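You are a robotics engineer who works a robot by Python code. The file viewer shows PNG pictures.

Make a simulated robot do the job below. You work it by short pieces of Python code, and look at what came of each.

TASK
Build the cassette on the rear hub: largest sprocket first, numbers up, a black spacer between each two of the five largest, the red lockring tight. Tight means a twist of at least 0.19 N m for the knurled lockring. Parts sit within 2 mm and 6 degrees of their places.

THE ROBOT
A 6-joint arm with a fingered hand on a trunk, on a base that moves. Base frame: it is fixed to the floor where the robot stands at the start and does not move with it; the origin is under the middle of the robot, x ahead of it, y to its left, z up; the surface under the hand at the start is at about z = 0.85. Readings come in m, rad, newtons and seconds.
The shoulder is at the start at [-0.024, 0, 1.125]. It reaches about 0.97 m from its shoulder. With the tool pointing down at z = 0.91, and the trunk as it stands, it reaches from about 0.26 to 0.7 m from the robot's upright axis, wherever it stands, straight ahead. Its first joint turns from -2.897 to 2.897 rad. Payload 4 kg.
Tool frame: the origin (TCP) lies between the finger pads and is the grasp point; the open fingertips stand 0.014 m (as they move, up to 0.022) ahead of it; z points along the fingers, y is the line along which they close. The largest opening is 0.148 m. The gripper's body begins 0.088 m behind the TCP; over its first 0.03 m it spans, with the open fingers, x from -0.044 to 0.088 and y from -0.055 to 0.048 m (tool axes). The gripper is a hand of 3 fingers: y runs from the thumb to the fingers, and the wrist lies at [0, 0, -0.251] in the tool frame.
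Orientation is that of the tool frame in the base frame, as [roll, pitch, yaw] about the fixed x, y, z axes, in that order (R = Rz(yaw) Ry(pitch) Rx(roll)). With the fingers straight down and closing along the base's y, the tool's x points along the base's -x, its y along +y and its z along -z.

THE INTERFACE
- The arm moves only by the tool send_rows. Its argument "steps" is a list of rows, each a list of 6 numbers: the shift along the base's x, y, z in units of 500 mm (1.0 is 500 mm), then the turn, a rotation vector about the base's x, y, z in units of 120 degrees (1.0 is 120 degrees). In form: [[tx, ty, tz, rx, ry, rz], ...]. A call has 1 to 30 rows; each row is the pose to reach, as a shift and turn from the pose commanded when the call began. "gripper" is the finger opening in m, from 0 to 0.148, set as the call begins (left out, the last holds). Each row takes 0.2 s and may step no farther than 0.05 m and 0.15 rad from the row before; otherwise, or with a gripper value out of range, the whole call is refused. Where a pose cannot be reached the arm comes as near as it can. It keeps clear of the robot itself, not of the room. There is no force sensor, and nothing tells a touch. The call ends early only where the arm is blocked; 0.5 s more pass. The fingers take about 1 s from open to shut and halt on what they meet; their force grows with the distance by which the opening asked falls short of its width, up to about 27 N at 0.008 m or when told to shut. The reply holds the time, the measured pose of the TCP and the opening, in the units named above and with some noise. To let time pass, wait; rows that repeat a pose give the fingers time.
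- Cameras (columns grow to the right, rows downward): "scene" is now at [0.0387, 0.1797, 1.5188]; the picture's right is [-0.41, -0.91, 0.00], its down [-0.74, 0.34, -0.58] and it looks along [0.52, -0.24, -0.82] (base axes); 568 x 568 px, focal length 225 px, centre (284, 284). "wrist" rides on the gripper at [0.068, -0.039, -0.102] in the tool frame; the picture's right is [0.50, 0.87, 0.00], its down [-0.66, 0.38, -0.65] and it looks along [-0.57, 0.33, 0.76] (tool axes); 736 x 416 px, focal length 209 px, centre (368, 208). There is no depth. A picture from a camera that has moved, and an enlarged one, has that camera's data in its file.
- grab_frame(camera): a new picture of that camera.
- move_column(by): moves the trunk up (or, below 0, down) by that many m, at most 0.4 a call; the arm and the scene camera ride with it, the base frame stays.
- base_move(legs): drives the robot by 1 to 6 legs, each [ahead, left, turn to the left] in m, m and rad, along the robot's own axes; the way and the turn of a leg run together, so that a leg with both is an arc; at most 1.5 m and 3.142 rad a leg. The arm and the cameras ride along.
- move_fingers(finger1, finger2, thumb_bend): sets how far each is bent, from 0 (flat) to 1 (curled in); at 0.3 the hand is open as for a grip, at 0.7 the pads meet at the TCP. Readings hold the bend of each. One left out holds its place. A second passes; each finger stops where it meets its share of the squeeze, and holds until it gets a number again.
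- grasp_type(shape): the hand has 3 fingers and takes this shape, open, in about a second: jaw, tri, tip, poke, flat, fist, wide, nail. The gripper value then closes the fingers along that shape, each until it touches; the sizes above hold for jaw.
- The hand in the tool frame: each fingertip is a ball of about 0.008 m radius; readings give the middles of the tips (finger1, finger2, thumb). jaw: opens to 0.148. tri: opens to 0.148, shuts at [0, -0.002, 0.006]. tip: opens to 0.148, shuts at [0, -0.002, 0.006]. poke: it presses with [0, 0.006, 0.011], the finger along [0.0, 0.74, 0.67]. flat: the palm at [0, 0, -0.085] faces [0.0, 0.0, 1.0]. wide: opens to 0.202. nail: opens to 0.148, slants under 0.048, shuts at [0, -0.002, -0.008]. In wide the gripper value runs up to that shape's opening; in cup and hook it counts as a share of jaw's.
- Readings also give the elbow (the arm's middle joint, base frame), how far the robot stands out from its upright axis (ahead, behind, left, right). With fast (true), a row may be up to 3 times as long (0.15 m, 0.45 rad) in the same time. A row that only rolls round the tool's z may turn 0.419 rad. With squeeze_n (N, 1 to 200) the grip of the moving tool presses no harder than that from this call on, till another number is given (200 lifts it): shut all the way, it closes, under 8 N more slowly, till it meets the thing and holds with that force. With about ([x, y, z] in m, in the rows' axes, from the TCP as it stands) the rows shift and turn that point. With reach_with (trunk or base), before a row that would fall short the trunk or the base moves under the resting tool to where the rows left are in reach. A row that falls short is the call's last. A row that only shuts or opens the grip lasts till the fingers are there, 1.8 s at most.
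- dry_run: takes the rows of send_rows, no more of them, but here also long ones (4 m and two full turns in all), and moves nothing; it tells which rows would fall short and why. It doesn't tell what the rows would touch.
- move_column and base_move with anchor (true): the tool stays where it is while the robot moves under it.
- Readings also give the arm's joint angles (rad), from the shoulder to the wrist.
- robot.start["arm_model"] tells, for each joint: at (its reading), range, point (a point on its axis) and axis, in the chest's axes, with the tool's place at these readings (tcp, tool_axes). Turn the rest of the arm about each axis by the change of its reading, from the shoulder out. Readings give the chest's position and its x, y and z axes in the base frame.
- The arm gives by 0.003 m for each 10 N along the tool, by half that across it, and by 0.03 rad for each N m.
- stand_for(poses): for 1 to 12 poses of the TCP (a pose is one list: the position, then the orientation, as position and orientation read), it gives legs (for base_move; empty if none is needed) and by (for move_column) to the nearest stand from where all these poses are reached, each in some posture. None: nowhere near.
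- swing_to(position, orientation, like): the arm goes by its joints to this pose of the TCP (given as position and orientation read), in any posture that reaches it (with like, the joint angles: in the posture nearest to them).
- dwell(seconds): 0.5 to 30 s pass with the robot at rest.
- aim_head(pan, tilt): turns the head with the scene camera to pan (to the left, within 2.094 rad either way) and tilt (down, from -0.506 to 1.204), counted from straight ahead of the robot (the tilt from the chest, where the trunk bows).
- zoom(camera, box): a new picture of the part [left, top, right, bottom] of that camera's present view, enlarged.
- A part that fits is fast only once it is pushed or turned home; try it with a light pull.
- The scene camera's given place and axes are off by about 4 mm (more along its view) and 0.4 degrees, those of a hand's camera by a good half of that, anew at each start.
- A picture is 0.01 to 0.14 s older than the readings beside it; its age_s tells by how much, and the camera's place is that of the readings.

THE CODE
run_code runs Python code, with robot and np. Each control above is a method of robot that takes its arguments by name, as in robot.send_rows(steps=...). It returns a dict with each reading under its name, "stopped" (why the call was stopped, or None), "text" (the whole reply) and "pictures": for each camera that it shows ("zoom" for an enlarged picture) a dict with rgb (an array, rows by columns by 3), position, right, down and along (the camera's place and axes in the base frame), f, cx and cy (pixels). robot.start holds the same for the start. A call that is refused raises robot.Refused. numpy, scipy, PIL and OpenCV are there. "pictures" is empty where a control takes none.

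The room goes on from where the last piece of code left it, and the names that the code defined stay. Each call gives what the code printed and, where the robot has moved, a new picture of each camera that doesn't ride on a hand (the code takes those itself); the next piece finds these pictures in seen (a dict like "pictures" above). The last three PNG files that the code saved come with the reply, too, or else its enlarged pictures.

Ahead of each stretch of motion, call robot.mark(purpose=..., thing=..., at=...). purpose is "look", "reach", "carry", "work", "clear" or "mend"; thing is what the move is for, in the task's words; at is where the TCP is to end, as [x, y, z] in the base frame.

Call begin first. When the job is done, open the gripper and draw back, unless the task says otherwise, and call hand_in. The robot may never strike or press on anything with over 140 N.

Request:
begin()

```text
The code runs in /workdir/runs/start0.
t: 0.0
position: [0.3453, -0.0084, 1.2578]
orientation: [-3.141, 0.001, -3.141]
width: 0.1478
shape: jaw
bend: [0.3, 0.3, 0.3]
fingertips: [[0.0705, 0.0413, 0.0066], [-0.0706, 0.0414, 0.0058], [0.0, -0.0823, 0.0062]]
joint angles: [0.028, -0.175, 0.0, 1.702, 0.003, 1.482, -1.599]
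elbow: [-0.0019, 0.0036, 1.5003]
trunk travel left (down, up): [-0.275, 0.042]
robot x, y, heading: [-0.0021, 0.0014, -0.001]
stands out: [0.428, 0.278, 0.354, 0.26]
chest position: [-0.0546, -0.0008, 1.1299]
chest axes: [[0.9912, 0.0, -0.1322], [0.0, 1.0, 0.0], [0.1322, 0.0, 0.9912]]
head pan, tilt: [-0.428, 0.956]
at 0 s; pictures: scene
```

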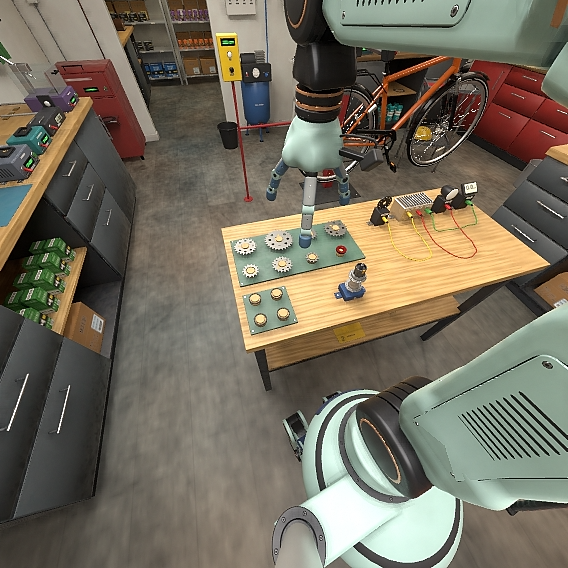

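```python
from PIL import Image
print(robot.start.keys())
print(robot.start['arm_model'])
print(robot.start['text'])
def save(p,name,scale=1):
    im=Image.fromarray(np.asarray(p['rgb']).astype(np.uint8))
    if scale!=1: im=im.resize((int(im.width*scale),int(im.height*scale)),Image.LANCZOS)
    im.save(name)
r=robot.zoom(camera='scene',box=[220,200,380,360]); z1=r['pictures']['zoom']; save(z1,'z1.png'); print(r['text'])
print({k:v for k,v in z1.items() if k!='rgb'}, z1['rgb'].shape)
r=robot.grab_frame(camera='wrist'); w0=r['pictures']['wrist']; save(w0,'w0.png',2)
print({k:v for k,v in w0.items() if k!='rgb'})
```

```text
dict_keys(['stopped', 'text', 't', 'position', 'orientation', 'width', 'shape', 'bend', 'fingertips', 'joint angles', 'elbow', 'trunk travel left (down, up)', 'robot x, y, heading', 'stands out', 'chest position', 'chest axes', 'head pan, tilt', 'pictures', 'arm_model'])
{'at': [0.02775, -0.17471, 0.0, 1.701, 0.00367, 1.48231, -1.59855], 'range': [[-2.86234, 2.86234], [-1.46608, 2.05949], [0.0, 0.0], [0.03491, 2.56563], [-2.86234, 2.86234], [-2.00713, 2.00713], [-3.00197, 3.00197]], 'point': [[0.03, 0.0, -0.1675], [0.03, 0.0, 0.0], [0.0105, 0.0005, 0.1106], [0.0024, 0.0008, 0.3753], [0.1111, -0.0022, 0.4182], [0.3458, -0.0087, 0.4287], [0.3551, -0.0087, 0.3593]], 'axis': [[0.0, 0.0, -1.0], [0.0277, 0.9996, 0.0], [0.0, 0.0, 0.0], [0.0277, 0.9996, 0.0], [0.9986, -0.0276, 0.0445], [0.0275, 0.9996, 0.0036], [0.1327, -0.0001, -0.9912]], 'slides': [False, False, False, False, False, False, False], 'tcp': [0.3791, -0.0088, 0.1802], 'tool_axes': [[-0.9912, 0.0001, -0.1327], [0.0001, 1.0, -0.0001], [0.1327, -0.0001, -0.9912]]}
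t: 0.0
position: [0.3453, -0.0084, 1.2578]
orientation: [-3.141, 0.001, -3.141]
width: 0.1478
shape: jaw
bend: [0.3, 0.3, 0.3]
fingertips: [[0.0705, 0.0413, 0.0066], [-0.0706, 0.0414, 0.0058], [0.0, -0.0823, 0.0062]]
joint angles: [0.028, -0.175, 0.0, 1.702, 0.003, 1.482, -1.599]
elbow: [-0.0019, 0.0036, 1.5003]
trunk travel left (down, up): [-0.275, 0.042]
robot x, y, heading: [-0.0021, 0.0014, -0.001]
stands out: [0.428, 0.278, 0.354, 0.26]
chest position: [-0.0546, -0.0008, 1.1299]
chest axes: [[0.9912, 0.0, -0.1322], [0.0, 1.0, 0.0], [0.1322, 0.0, 0.9912]]
head pan, tilt: [-0.428, 0.956]
3.55 times; it has an f, cx and cy of its own
{'position': array([0.0387, 0.1797, 1.5188]), 'right': array([-0.4147, -0.91  ,  0.    ]), 'down': array([-0.7439,  0.339 , -0.5759]), 'along': array([ 0.5241, -0.2388, -0.8175]), 'f': 799.3, 'cx': 227.2, 'cy': 298.2, 'age_s': 0.025} (568, 568, 3)
{'position': array([ 0.2784, -0.0484,  1.3594]), 'right': array([-4.993e-01,  8.665e-01,  4.000e-04]), 'down': array([0.6544, 0.3767, 0.6556]), 'along': array([ 0.5679,  0.3276, -0.7551]), 'f': 208.6, 'cx': 368.0, 'cy': 208.0, 'age_s': 0.034}
at 0 s; pictures: z1.png, w0.png
```

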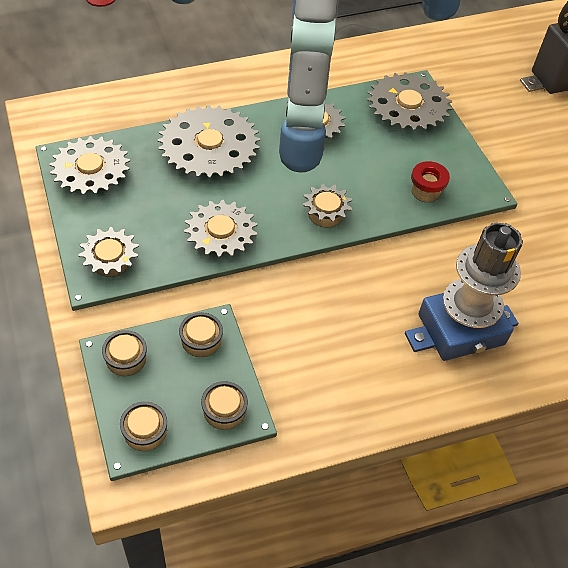

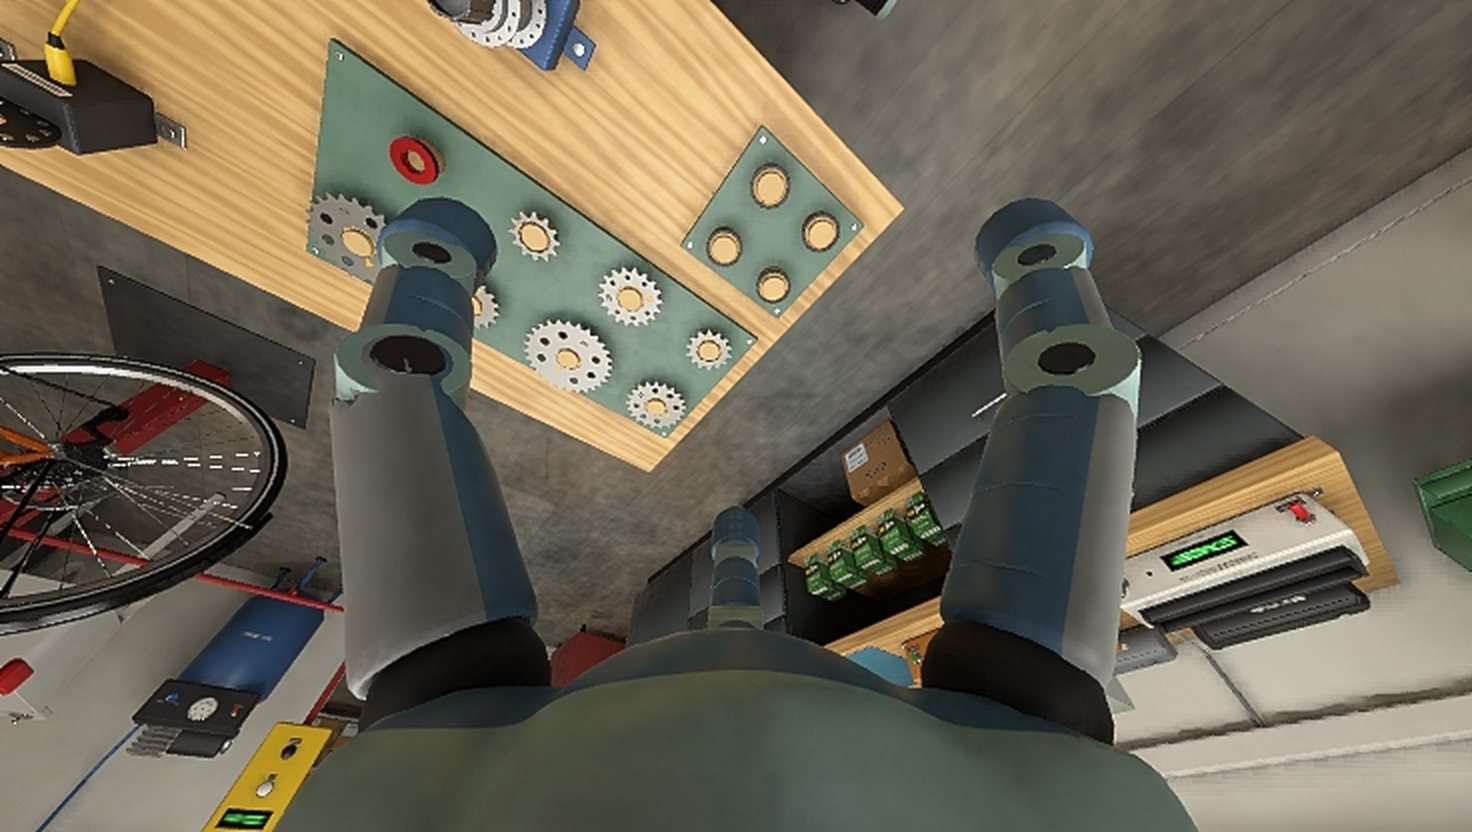

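```python
Z={}
def zoom(cam,box,name=None,scale=1):
    r=robot.zoom(camera=cam,box=[int(b) for b in box]); p=r['pictures']['zoom']
    if name: save(p,name+'.png',scale); Z[name]=p
    return p
zoom('scene',[322,250,382,310],'hub0',1.8)
zoom('scene',[228,222,303,297],'spr0',1.8)
zoom('scene',[295,210,365,280],'spr1',1.8)
```

```text
at 0 s; pictures: hub0.png, spr0.png, spr1.png
```

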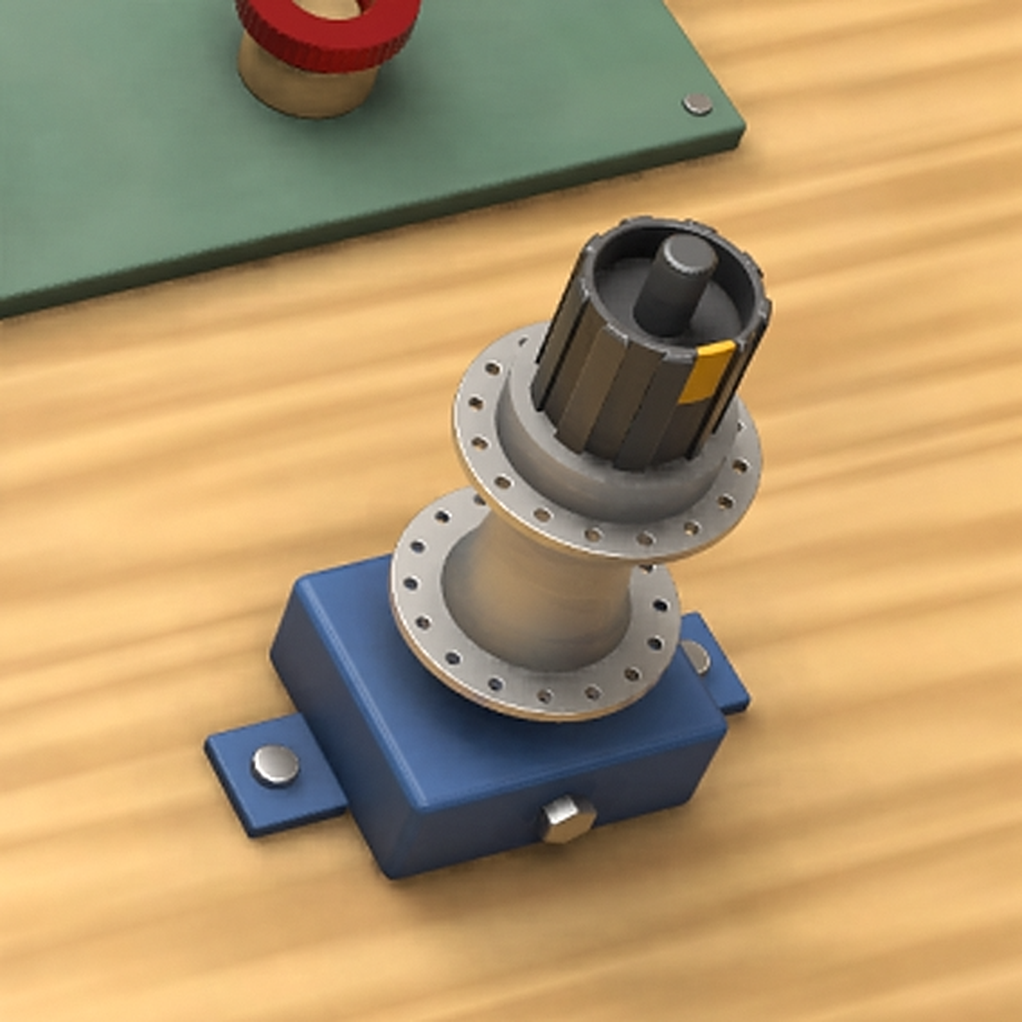

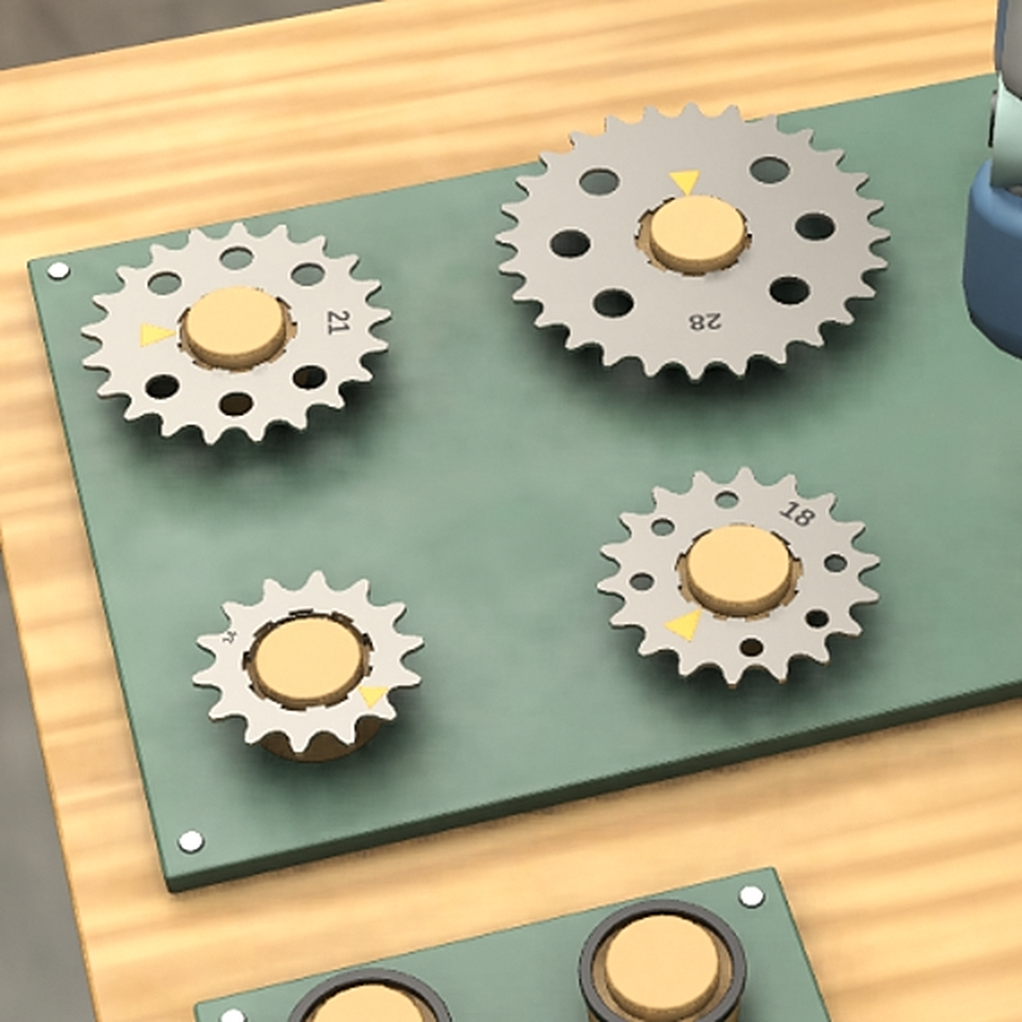

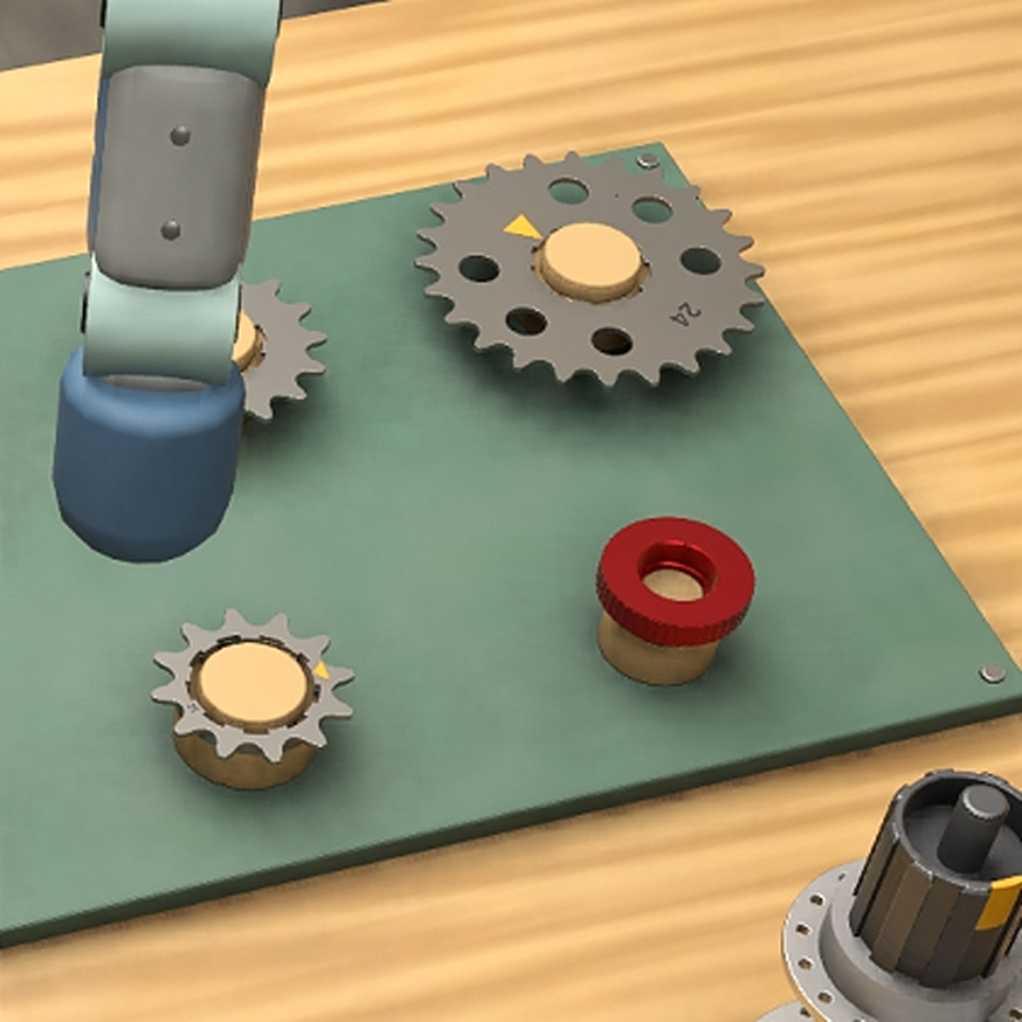

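```python
zoom('scene',[238,280,303,340],'spa0',1.8)
zoom('wrist',[140,0,310,140],'wz0',2)
zoom('wrist',[230,50,440,230],'wz1',2)
for k in ['spa0','wz0','wz1']: print(k,Z[k]['rgb'].shape,Z[k]['f'],Z[k]['cx'],Z[k]['cy'])
```

```text
spa0 (568, 568, 3) 1967.4 402.0 56.8
wz0 (416, 736, 3) 619.9 792.9 618.1
wz1 (416, 736, 3) 482.1 444.3 365.2
at 0 s; pictures: spa0.png, wz0.png, wz1.png
```

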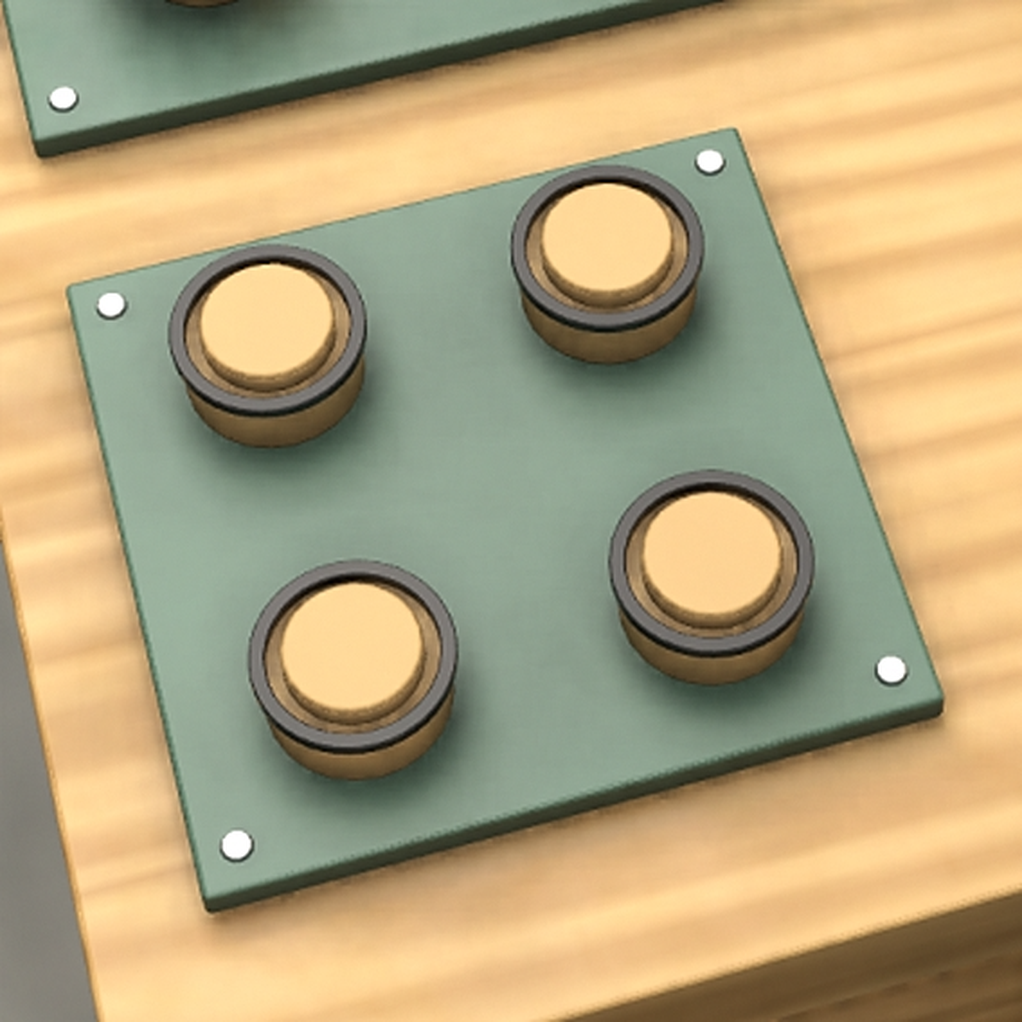

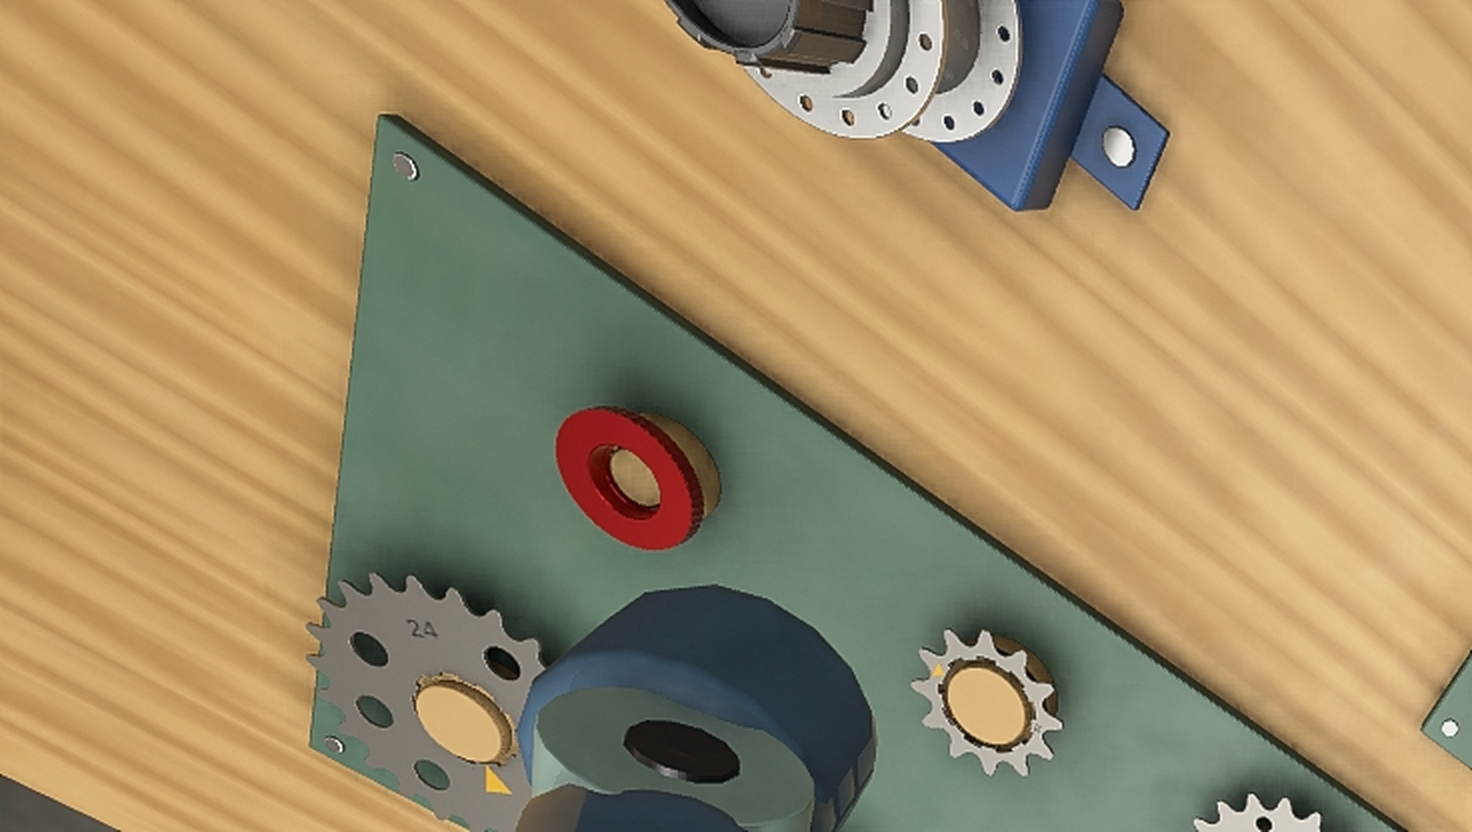

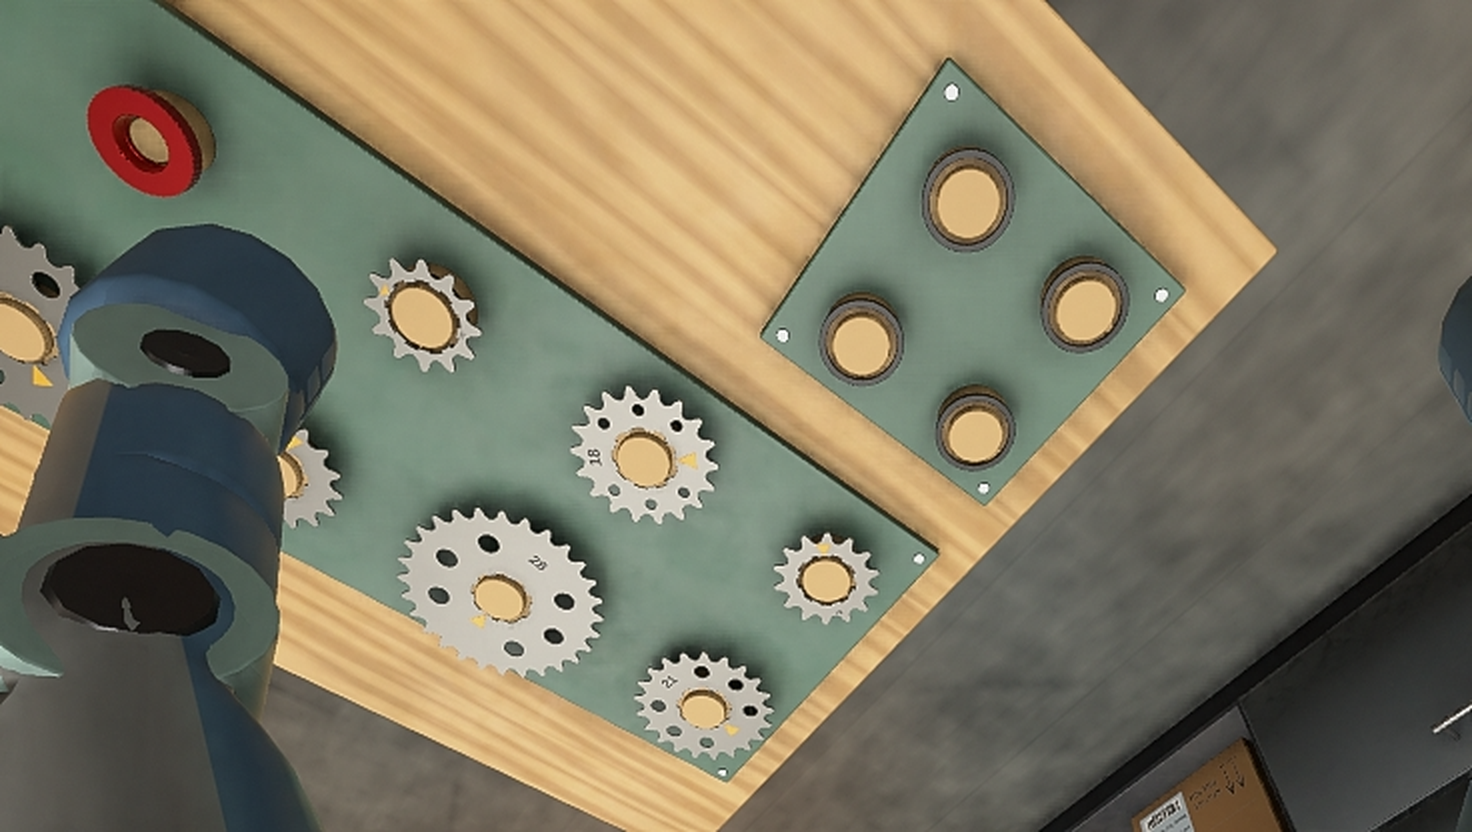

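```python
import cv2, scipy
from scipy.spatial.transform import Rotation as Rot
from scipy.optimize import least_squares, minimize
np.set_printoptions(precision=4,suppress=True,linewidth=160)
def camR(p):
    R=np.array([p['right'],p['down'],p['along']],float).T
    u,s,vt=np.linalg.svd(R); return u@vt
def ray(p,u,v):
    d=camR(p)@np.array([(u-p['cx'])/p['f'],(v-p['cy'])/p['f'],1.]); return np.array(p['position'],float),d/np.linalg.norm(d)
def proj(p,X):
    X=np.atleast_2d(X); c=(X-np.array(p['position']))@camR(p)
    return np.stack([p['f']*c[:,0]/c[:,2]+p['cx'],p['f']*c[:,1]/c[:,2]+p['cy']],1)
def onz(p,u,v,z):
    o,d=ray(p,u,v); return o+d*(z-o[2])/d[2]
def tri(obs):
    A=np.zeros((3,3));b=np.zeros(3);rs=[]
    for p,u,v in obs:
        o,d=ray(p,u,v);M=np.eye(3)-np.outer(d,d);A+=M;b+=M@o;rs.append((o,M))
    X=np.linalg.solve(A,b); return X,[round(1000*np.linalg.norm(M@(X-o)),2) for o,M in rs]
def O(n,u,v,s): return (Z[n],u/s,v/s)
pts={
'28':[O('spr0',698,230,1.8),O('wz1',499,598,2)],
'21':[O('spr0',236,320,1.8),O('wz1',703,710,2)],
'18':[O('spr0',739,564,1.8),O('wz1',644,459,2)],
'14':[O('spr0',309,659,1.8),O('wz1',826,580,2)],
'12':[O('spr1',253,682,1.8),O('wz0',986,705,2)],
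'24':[O('spr1',592,256,1.8),O('wz0',461,723,2)],
'lock':[O('spr1',677,571,1.8),O('wz0',622,481,2)],
'spA':[O('spa0',267,320,1.8),O('wz1',975,436,2)],
'spB':[O('spa0',606,237,1.8),O('wz1',861,344,2)],
'spC':[O('spa0',352,646,1.8),O('wz1',1087,310,2)],
'spD':[O('spa0',712,553,1.8),O('wz1',970,202,2)],
's1':[O('spa0',111,304,1.8),O('wz1',983,488,2)],
's2':[O('spa0',709,160,1.8),O('wz1',783,335,2)],
's3':[O('spa0',236,845,1.8),O('wz1',1161,295,2)],
's4':[O('spa0',891,669,1.8),O('wz1',951,92,2)],
'm1':[O('spr0',58,270,1.8),O('wz1',722,772,2)],
'm2':[O('spr0',190,841,1.8),O('wz1',918,558,2)],
'm3':[O('spr1',648,160,1.8),O('wz0',334,745,2)],
'm4':[O('spr1',993,673,1.8),O('wz0',404,166,2)],
'hs':[O('hub0',275,764,1.8),O('wz0',1118,146,2)],
}
for k,v in pts.items(): print(k,*tri(v))
```

```text
28 [ 0.6858 -0.0929  0.8527] [np.float64(0.06), np.float64(0.06)]
21 [0.7009 0.0509 0.8598] [np.float64(0.11), np.float64(0.11)]
18 [ 0.5506 -0.0469  0.8599] [np.float64(1.02), np.float64(1.02)]
14 [0.5676 0.075  0.862 ] [np.float64(0.21), np.float64(0.21)]
12 [ 0.5367 -0.1709  0.8552] [np.float64(1.03), np.float64(1.03)]
24 [ 0.6604 -0.3595  0.8379] [np.float64(1.47), np.float64(1.47)]
lock [ 0.5216 -0.2965  0.8582] [np.float64(2.07), np.float64(2.07)]
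spA [0.4464 0.1023 0.8643] [np.float64(0.42), np.float64(0.42)]
spB [0.4353 0.0263 0.8635] [np.float64(1.22), np.float64(1.22)]
spC [0.3641 0.1136 0.8673] [np.float64(0.77), np.float64(0.77)]
spD [0.353  0.0381 0.867 ] [np.float64(1.0), np.float64(1.0)]
s1 [0.4777 0.1302 0.8434] [np.float64(0.52), np.float64(0.52)]
s2 [ 0.4579 -0.0084  0.8427] [np.float64(0.86), np.float64(0.86)]
s3 [0.3432 0.1489 0.8453] [np.float64(0.72), np.float64(0.72)]
s4 [0.3235 0.0104 0.8448] [np.float64(1.05), np.float64(1.05)]
m1 [0.7665 0.0905 0.8388] [np.float64(0.47), np.float64(0.47)]
m2 [0.5375 0.1221 0.8418] [np.float64(0.59), np.float64(0.59)]
m3 [ 0.7239 -0.4283  0.8043] [np.float64(1.49), np.float64(1.49)]
m4 [ 0.4695 -0.373   0.8348] [np.float64(2.41), np.float64(2.41)]
hs [ 0.35   -0.1762  0.8397] [np.float64(1.59), np.float64(1.59)]
at 0 s; pictures: none, as the robot has not moved
```

```python
for i in range(4):
    r=robot.grab_frame(camera='wrist'); p=r['pictures']['wrist']; print(p['position'],p['right'],p['along'])
print(r.keys(), r['text'])
for i in range(3):
    r=robot.grab_frame(camera='scene'); p=r['pictures']['scene']; print(p['position'],p['right'],p['along'])
import inspect
print([m for m in dir(robot) if not m.startswith('_')])
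poses=[[0.686,-0.093,0.86,np.pi,0,np.pi],[0.70,0.05,0.86,np.pi,0,np.pi],[0.645,-0.35,0.86,np.pi,0,np.pi],[0.33,-0.24,1.0,np.pi,0,np.pi],[0.353,0.04,0.86,np.pi,0,np.pi],[0.645,-0.35,0.93,np.pi,0,np.pi]]
print(robot.stand_for(poses=poses)['text'])
p0=np.array(robot.start['position'])
for P in poses:
    d=(np.array(P[:3])-p0)/0.5
    print(P[:3],robot.dry_run(steps=[[*d,0,0,0]])['text'])
```

```text
[ 0.2784 -0.0484  1.3594] [-0.4993  0.8665  0.0004] [ 0.5679  0.3276 -0.7551]
[ 0.2784 -0.0484  1.3594] [-0.4993  0.8665  0.0004] [ 0.5679  0.3276 -0.7551]
[ 0.2784 -0.0484  1.3594] [-0.4993  0.8665  0.0004] [ 0.5679  0.3276 -0.7551]
[ 0.2784 -0.0484  1.3594] [-0.4993  0.8665  0.0004] [ 0.5679  0.3276 -0.7551]
dict_keys(['stopped', 'text', 'taken', 'pictures']) taken
[0.0387 0.1797 1.5188] [-0.4147 -0.91    0.    ] [ 0.5241 -0.2388 -0.8175]
[0.0387 0.1797 1.5188] [-0.4147 -0.91    0.    ] [ 0.5241 -0.2388 -0.8175]
[0.0387 0.1797 1.5188] [-0.4147 -0.91    0.    ] [ 0.5241 -0.2388 -0.8175]
['Refused', 'start']
legs: [[0.075, -0.15, 0.0]]
by: 0.0
[0.686, -0.093, 0.86] every row is in reach
fingertips at the last pose, as now bent (base frame): [[0.615, -0.052, 0.854], [0.757, -0.052, 0.854], [0.686, -0.175, 0.854]]
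[0.7, 0.05, 0.86] would fall short: row 1 (row 1: the arm is stretched; short by 0.003 m and 0.0 rad; no clear posture reaches the last pose from here; it does with the base 0.1 m ahead and 0.0 to the left; it does with the tool turned by [0.0, -0.262, 0.0] rad about the base axes; with reach_with the robot looks for a place from which the rows are in reach)
fingertips at the last pose, as now bent (base frame): [[0.629, 0.091, 0.854], [0.771, 0.091, 0.854], [0.7, -0.032, 0.854]]
[0.645, -0.35, 0.86] would fall short: row 1 (row 1: the arm is stretched; short by 0.044 m and 0.0 rad; no clear posture reaches the last pose from here; it does with the base 0.1 m ahead and 0.0 to the left; it does with the tool turned by [0.0, -0.524, 0.0] rad about the base axes; with reach_with the robot looks for a place from which the rows are in reach)
fingertips at the last pose, as now bent (base frame): [[0.574, -0.309, 0.854], [0.716, -0.309, 0.854], [0.645, -0.432, 0.854]]
[0.33, -0.24, 1.0] every row is in reach
fingertips at the last pose, as now bent (base frame): [[0.259, -0.199, 0.994], [0.401, -0.199, 0.994], [0.33, -0.322, 0.994]]
[0.353, 0.04, 0.86] every row is in reach
fingertips at the last pose, as now bent (base frame): [[0.282, 0.081, 0.854], [0.424, 0.081, 0.854], [0.353, -0.042, 0.854]]
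[0.645, -0.35, 0.93] would fall short: row 1 (row 1: the arm is stretched; short by 0.047 m and 0.0 rad; no clear posture reaches the last pose from here; it does with the base 0.1 m ahead and 0.0 to the left; it does with the tool turned by [0.0, -0.524, 0.0] rad about the base axes; with reach_with the robot looks for a place from which the rows are in reach)
fingertips at the last pose, as now bent (base frame): [[0.574, -0.309, 0.924], [0.716, -0.309, 0.924], [0.645, -0.432, 0.924]]
at 0 s; pictures: scene
```

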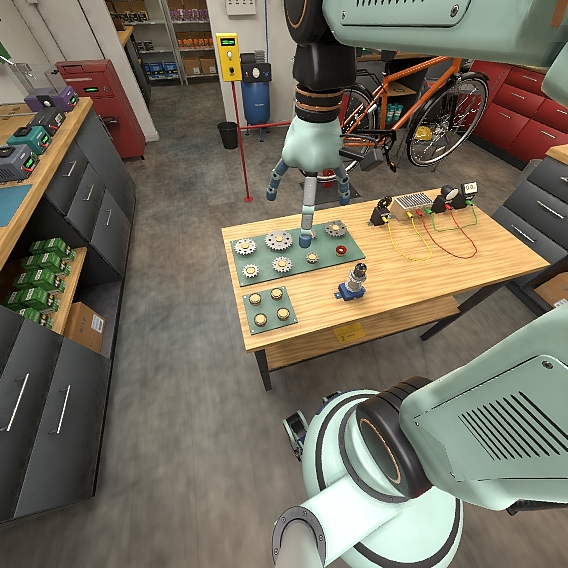

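```python
S0=robot.start['pictures']['scene']
for n,(u,v,z) in {'cornerFL':(246,348,0.843),'cornerFR':(549,264,0.843),'cornerBL':(221,228,0.843),'legFL':(268,390,0),'legFR':(424,340,0)}.items(): print(n,onz(S0,u,v,z))
zoom('scene',[230,290,490,550],'base0',1.8)
zoom('wrist',[330,0,500,100],'base1',1.5)
```

```text
cornerFL [0.3022 0.1874 0.843 ]
cornerFR [ 0.1286 -1.0021  0.843 ]
cornerBL [0.8658 0.1111 0.843 ]
legFL [0.3222 0.1595 0.    ]
legFR [ 0.1669 -0.9591  0.    ]
at 0 s; pictures: base0.png, base1.png
```

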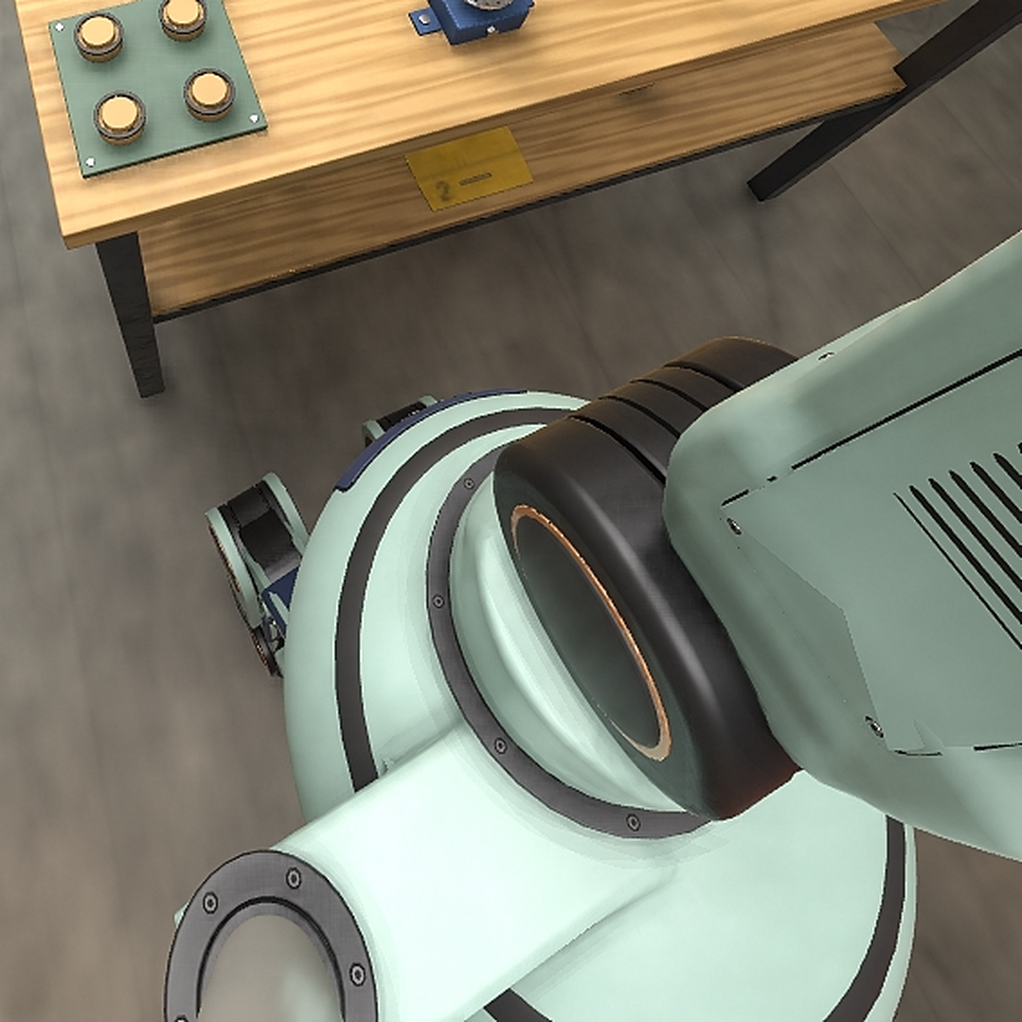

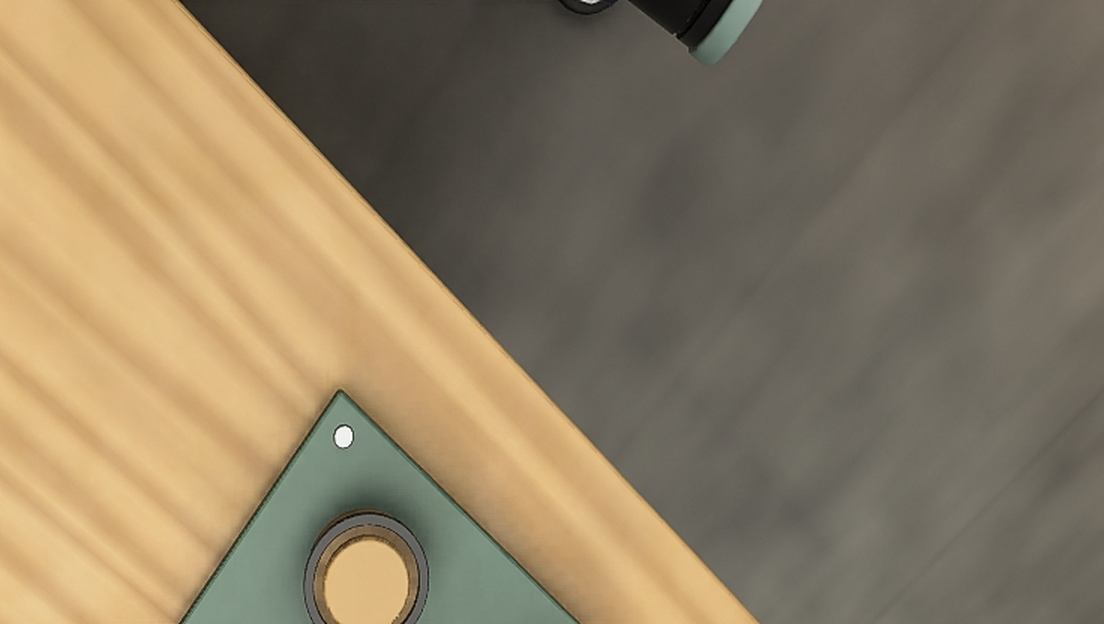

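```python
from scipy import ndimage as ndi
from PIL import ImageDraw
def samp(p,X,order=1):
    uv=proj(p,X.reshape(-1,3)); im=p['rgb'].astype(np.float32)
    out=np.stack([ndi.map_coordinates(im[...,c],[uv[:,1]-.5,uv[:,0]-.5],order=order,mode='constant',cval=np.nan) for c in range(3)],-1)
    return out.reshape(X.shape[:-1]+(3,))
def rect(p,C,half,n=500,ex=None,ey=None):
    # top view: image right = -y, image up = +x
    ex=np.array([1.,0,0]) if ex is None else ex; ey=np.array([0,1.,0]) if ey is None else ey
    g=(np.arange(n)+.5)/n*2*half-half
    X=np.array(C)[None,None]-g[:,None,None]*ex-g[None,:,None]*ey
    return np.nan_to_num(samp(p,X,order=3)).clip(0,255).astype(np.uint8)
def full(cam):
    return robot.grab_frame(camera=cam)['pictures'][cam]
def zat(cam,X,P=None,mag=6,half=None):
    P=P or full(cam); u,v=proj(P,X)[0]; H,W=P['rgb'].shape[:2]
    if half is not None:
        d=(np.array(X)-P['position'])@np.array(P['along']); off=np.hypot(u-P['cx'],v-P['cy'])/P['f']
        mag=min(mag,H/(2*half*P['f']/d*np.sqrt(1+off**2)))
    w,h=W/mag,H/mag
    l=np.clip(u-w/2,0,W-w);t=np.clip(v-h/2,0,H-h)
    p=zoom(cam,[round(l),round(t),round(l+w),round(t+h)]); p['cam']=cam
    return p
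def fitcirc(p,C,r,w=0.0015,fn=None,sign=-1,angs=None,fixr=False,iters=3,ex=None,ey=None,thr=0.35,fs=0.0001):
    C=np.array(C,float); ex=np.array([1.,0,0]) if ex is None else ex; ey=np.array([0,1.,0]) if ey is None else ey
    angs=np.linspace(0,2*np.pi,120,endpoint=False) if angs is None else np.array(angs)
    fn=fn or (lambda c:c.mean(-1))
    D=np.cos(angs)[:,None]*ex+np.sin(angs)[:,None]*ey
    for it in range(iters):
        s=np.linspace(-w,w,61)
        X=C+D[:,None]*(r+s)[None,:,None]
        v=fn(samp(p,X)); g=ndi.gaussian_filter1d(v,2,axis=1,order=1,mode='nearest')
        g=np.abs(g) if sign==0 else sign*g
        ok=~np.isnan(g).any(1); g=np.nan_to_num(g)
        k=g[:,1:-1].argmax(1)+1; i=np.arange(len(k)); a,b,c=g[i,k-1],g[i,k],g[i,k+1]
        e=s[k]+np.clip(0.5*(a-c)/np.minimum(a-2*b+c,-1e-9),-1,1)*(s[1]-s[0])
        ok&=b>thr*np.percentile(b[ok],70)
        q=np.stack([np.cos(angs),np.sin(angs)],1)[ok]*(r+e[ok])[:,None]
        f=lambda x:np.hypot(q[:,0]-x[0],q[:,1]-x[1])-(r if fixr else x[2])
        o=least_squares(f,[0,0,r],loss='cauchy',f_scale=fs,x_scale=1e-3)
        pts=C+q[:,:1]*ex+q[:,1:]*ey
        C=C+o.x[0]*ex+o.x[1]*ey
        if not fixr: r=o.x[2]
        w=max(w*0.6,0.0006)
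    res=f(o.x)
    return dict(C=C,r=r,mad=np.median(np.abs(res))*1000,n=int((np.abs(res)<0.0003).sum()),pts=pts)
def tile(ims,cols,name):
    h,w=ims[0].shape[:2]; rows=(len(ims)+cols-1)//cols
    T=np.zeros((rows*h,cols*w,3),np.uint8)
    for i,im in enumerate(ims): T[i//cols*h:i//cols*h+h,i%cols*w:i%cols*w+w]=im
    Image.fromarray(T).save(name)
ZPEG=0.866; ZSCR=0.846
G={}
for k,v in pts.items():
    z=ZSCR if k[0] in 'mh' or k in('s1','s2','s3','s4') else ZPEG
    G[k]=[onz(*v[0],z),onz(*v[1],z)]
SF=full('scene');WF=full('wrist')
PS={k:zat('scene',G[k][0],SF) for k in G}; PW={k:zat('wrist',G[k][1],WF) for k in G}
ks=['28','24','21','18','14','12','spA','spD','lock']
tile([rect(PS[k],G[k][0],0.03 if k not in('28','24','21','18') else 0.06,400) for k in ks],3,'a.png')
tile([rect(PW[k],G[k][1],0.03 if k not in('28','24','21','18') else 0.06,400) for k in ks],3,'b.png')
for k in G: print(k,G[k][0],(G[k][1]-G[k][0])*1000)
```

```text
28 [ 0.6728 -0.0875  0.866 ] [ 2.3594 -4.2422  0.    ]
21 [0.6948 0.0522 0.866 ] [ 0.7221 -2.5214  0.    ]
18 [ 0.547  -0.0445  0.866 ] [-0.6702 -3.001   0.    ]
14 [0.5647 0.0757 0.866 ] [ 0.4192 -1.7937  0.    ]
12 [ 0.5295 -0.1647  0.866 ] [ 0.7827 -4.1836  0.    ]
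24 [ 0.6359 -0.3364  0.866 ] [ 2.8015 -7.1873  0.    ]
lock [ 0.5172 -0.2893  0.866 ] [-0.6559 -4.9569  0.    ]
spA [0.4457 0.1027 0.866 ] [-0.3048 -1.1779 -0.    ]
spB [0.435  0.0275 0.866 ] [-1.4654 -2.3226  0.    ]
spC [0.3654 0.1139 0.866 ] [-1.7334 -0.3934  0.    ]
spD [0.3544 0.0385 0.866 ] [-1.9577 -0.8799  0.    ]
s1 [0.4766 0.1306 0.846 ] [-0.3354 -1.6563  0.    ]
s2 [ 0.4566 -0.0071  0.846 ] [-0.6343 -2.1357  0.    ]
s3 [0.3435 0.1493 0.846 ] [-0.9862 -1.1948  0.    ]
s4 [0.3238 0.0114 0.846 ] [-1.1859 -1.8376  0.    ]
m1 [0.7581 0.0913 0.846 ] [ 2.2439 -2.6158  0.    ]
m2 [0.5351 0.1226 0.846 ] [-0.238  -2.3327 -0.    ]
m3 [ 0.685  -0.3919  0.846 ] [ 4.3272 -8.6861  0.    ]
m4 [ 0.4633 -0.3615  0.846 ] [ 1.1467 -6.8719  0.    ]
hs [ 0.348  -0.1716  0.846 ] [ 0.1057 -4.2724  0.    ]
at 0 s; pictures: a.png, b.png
```

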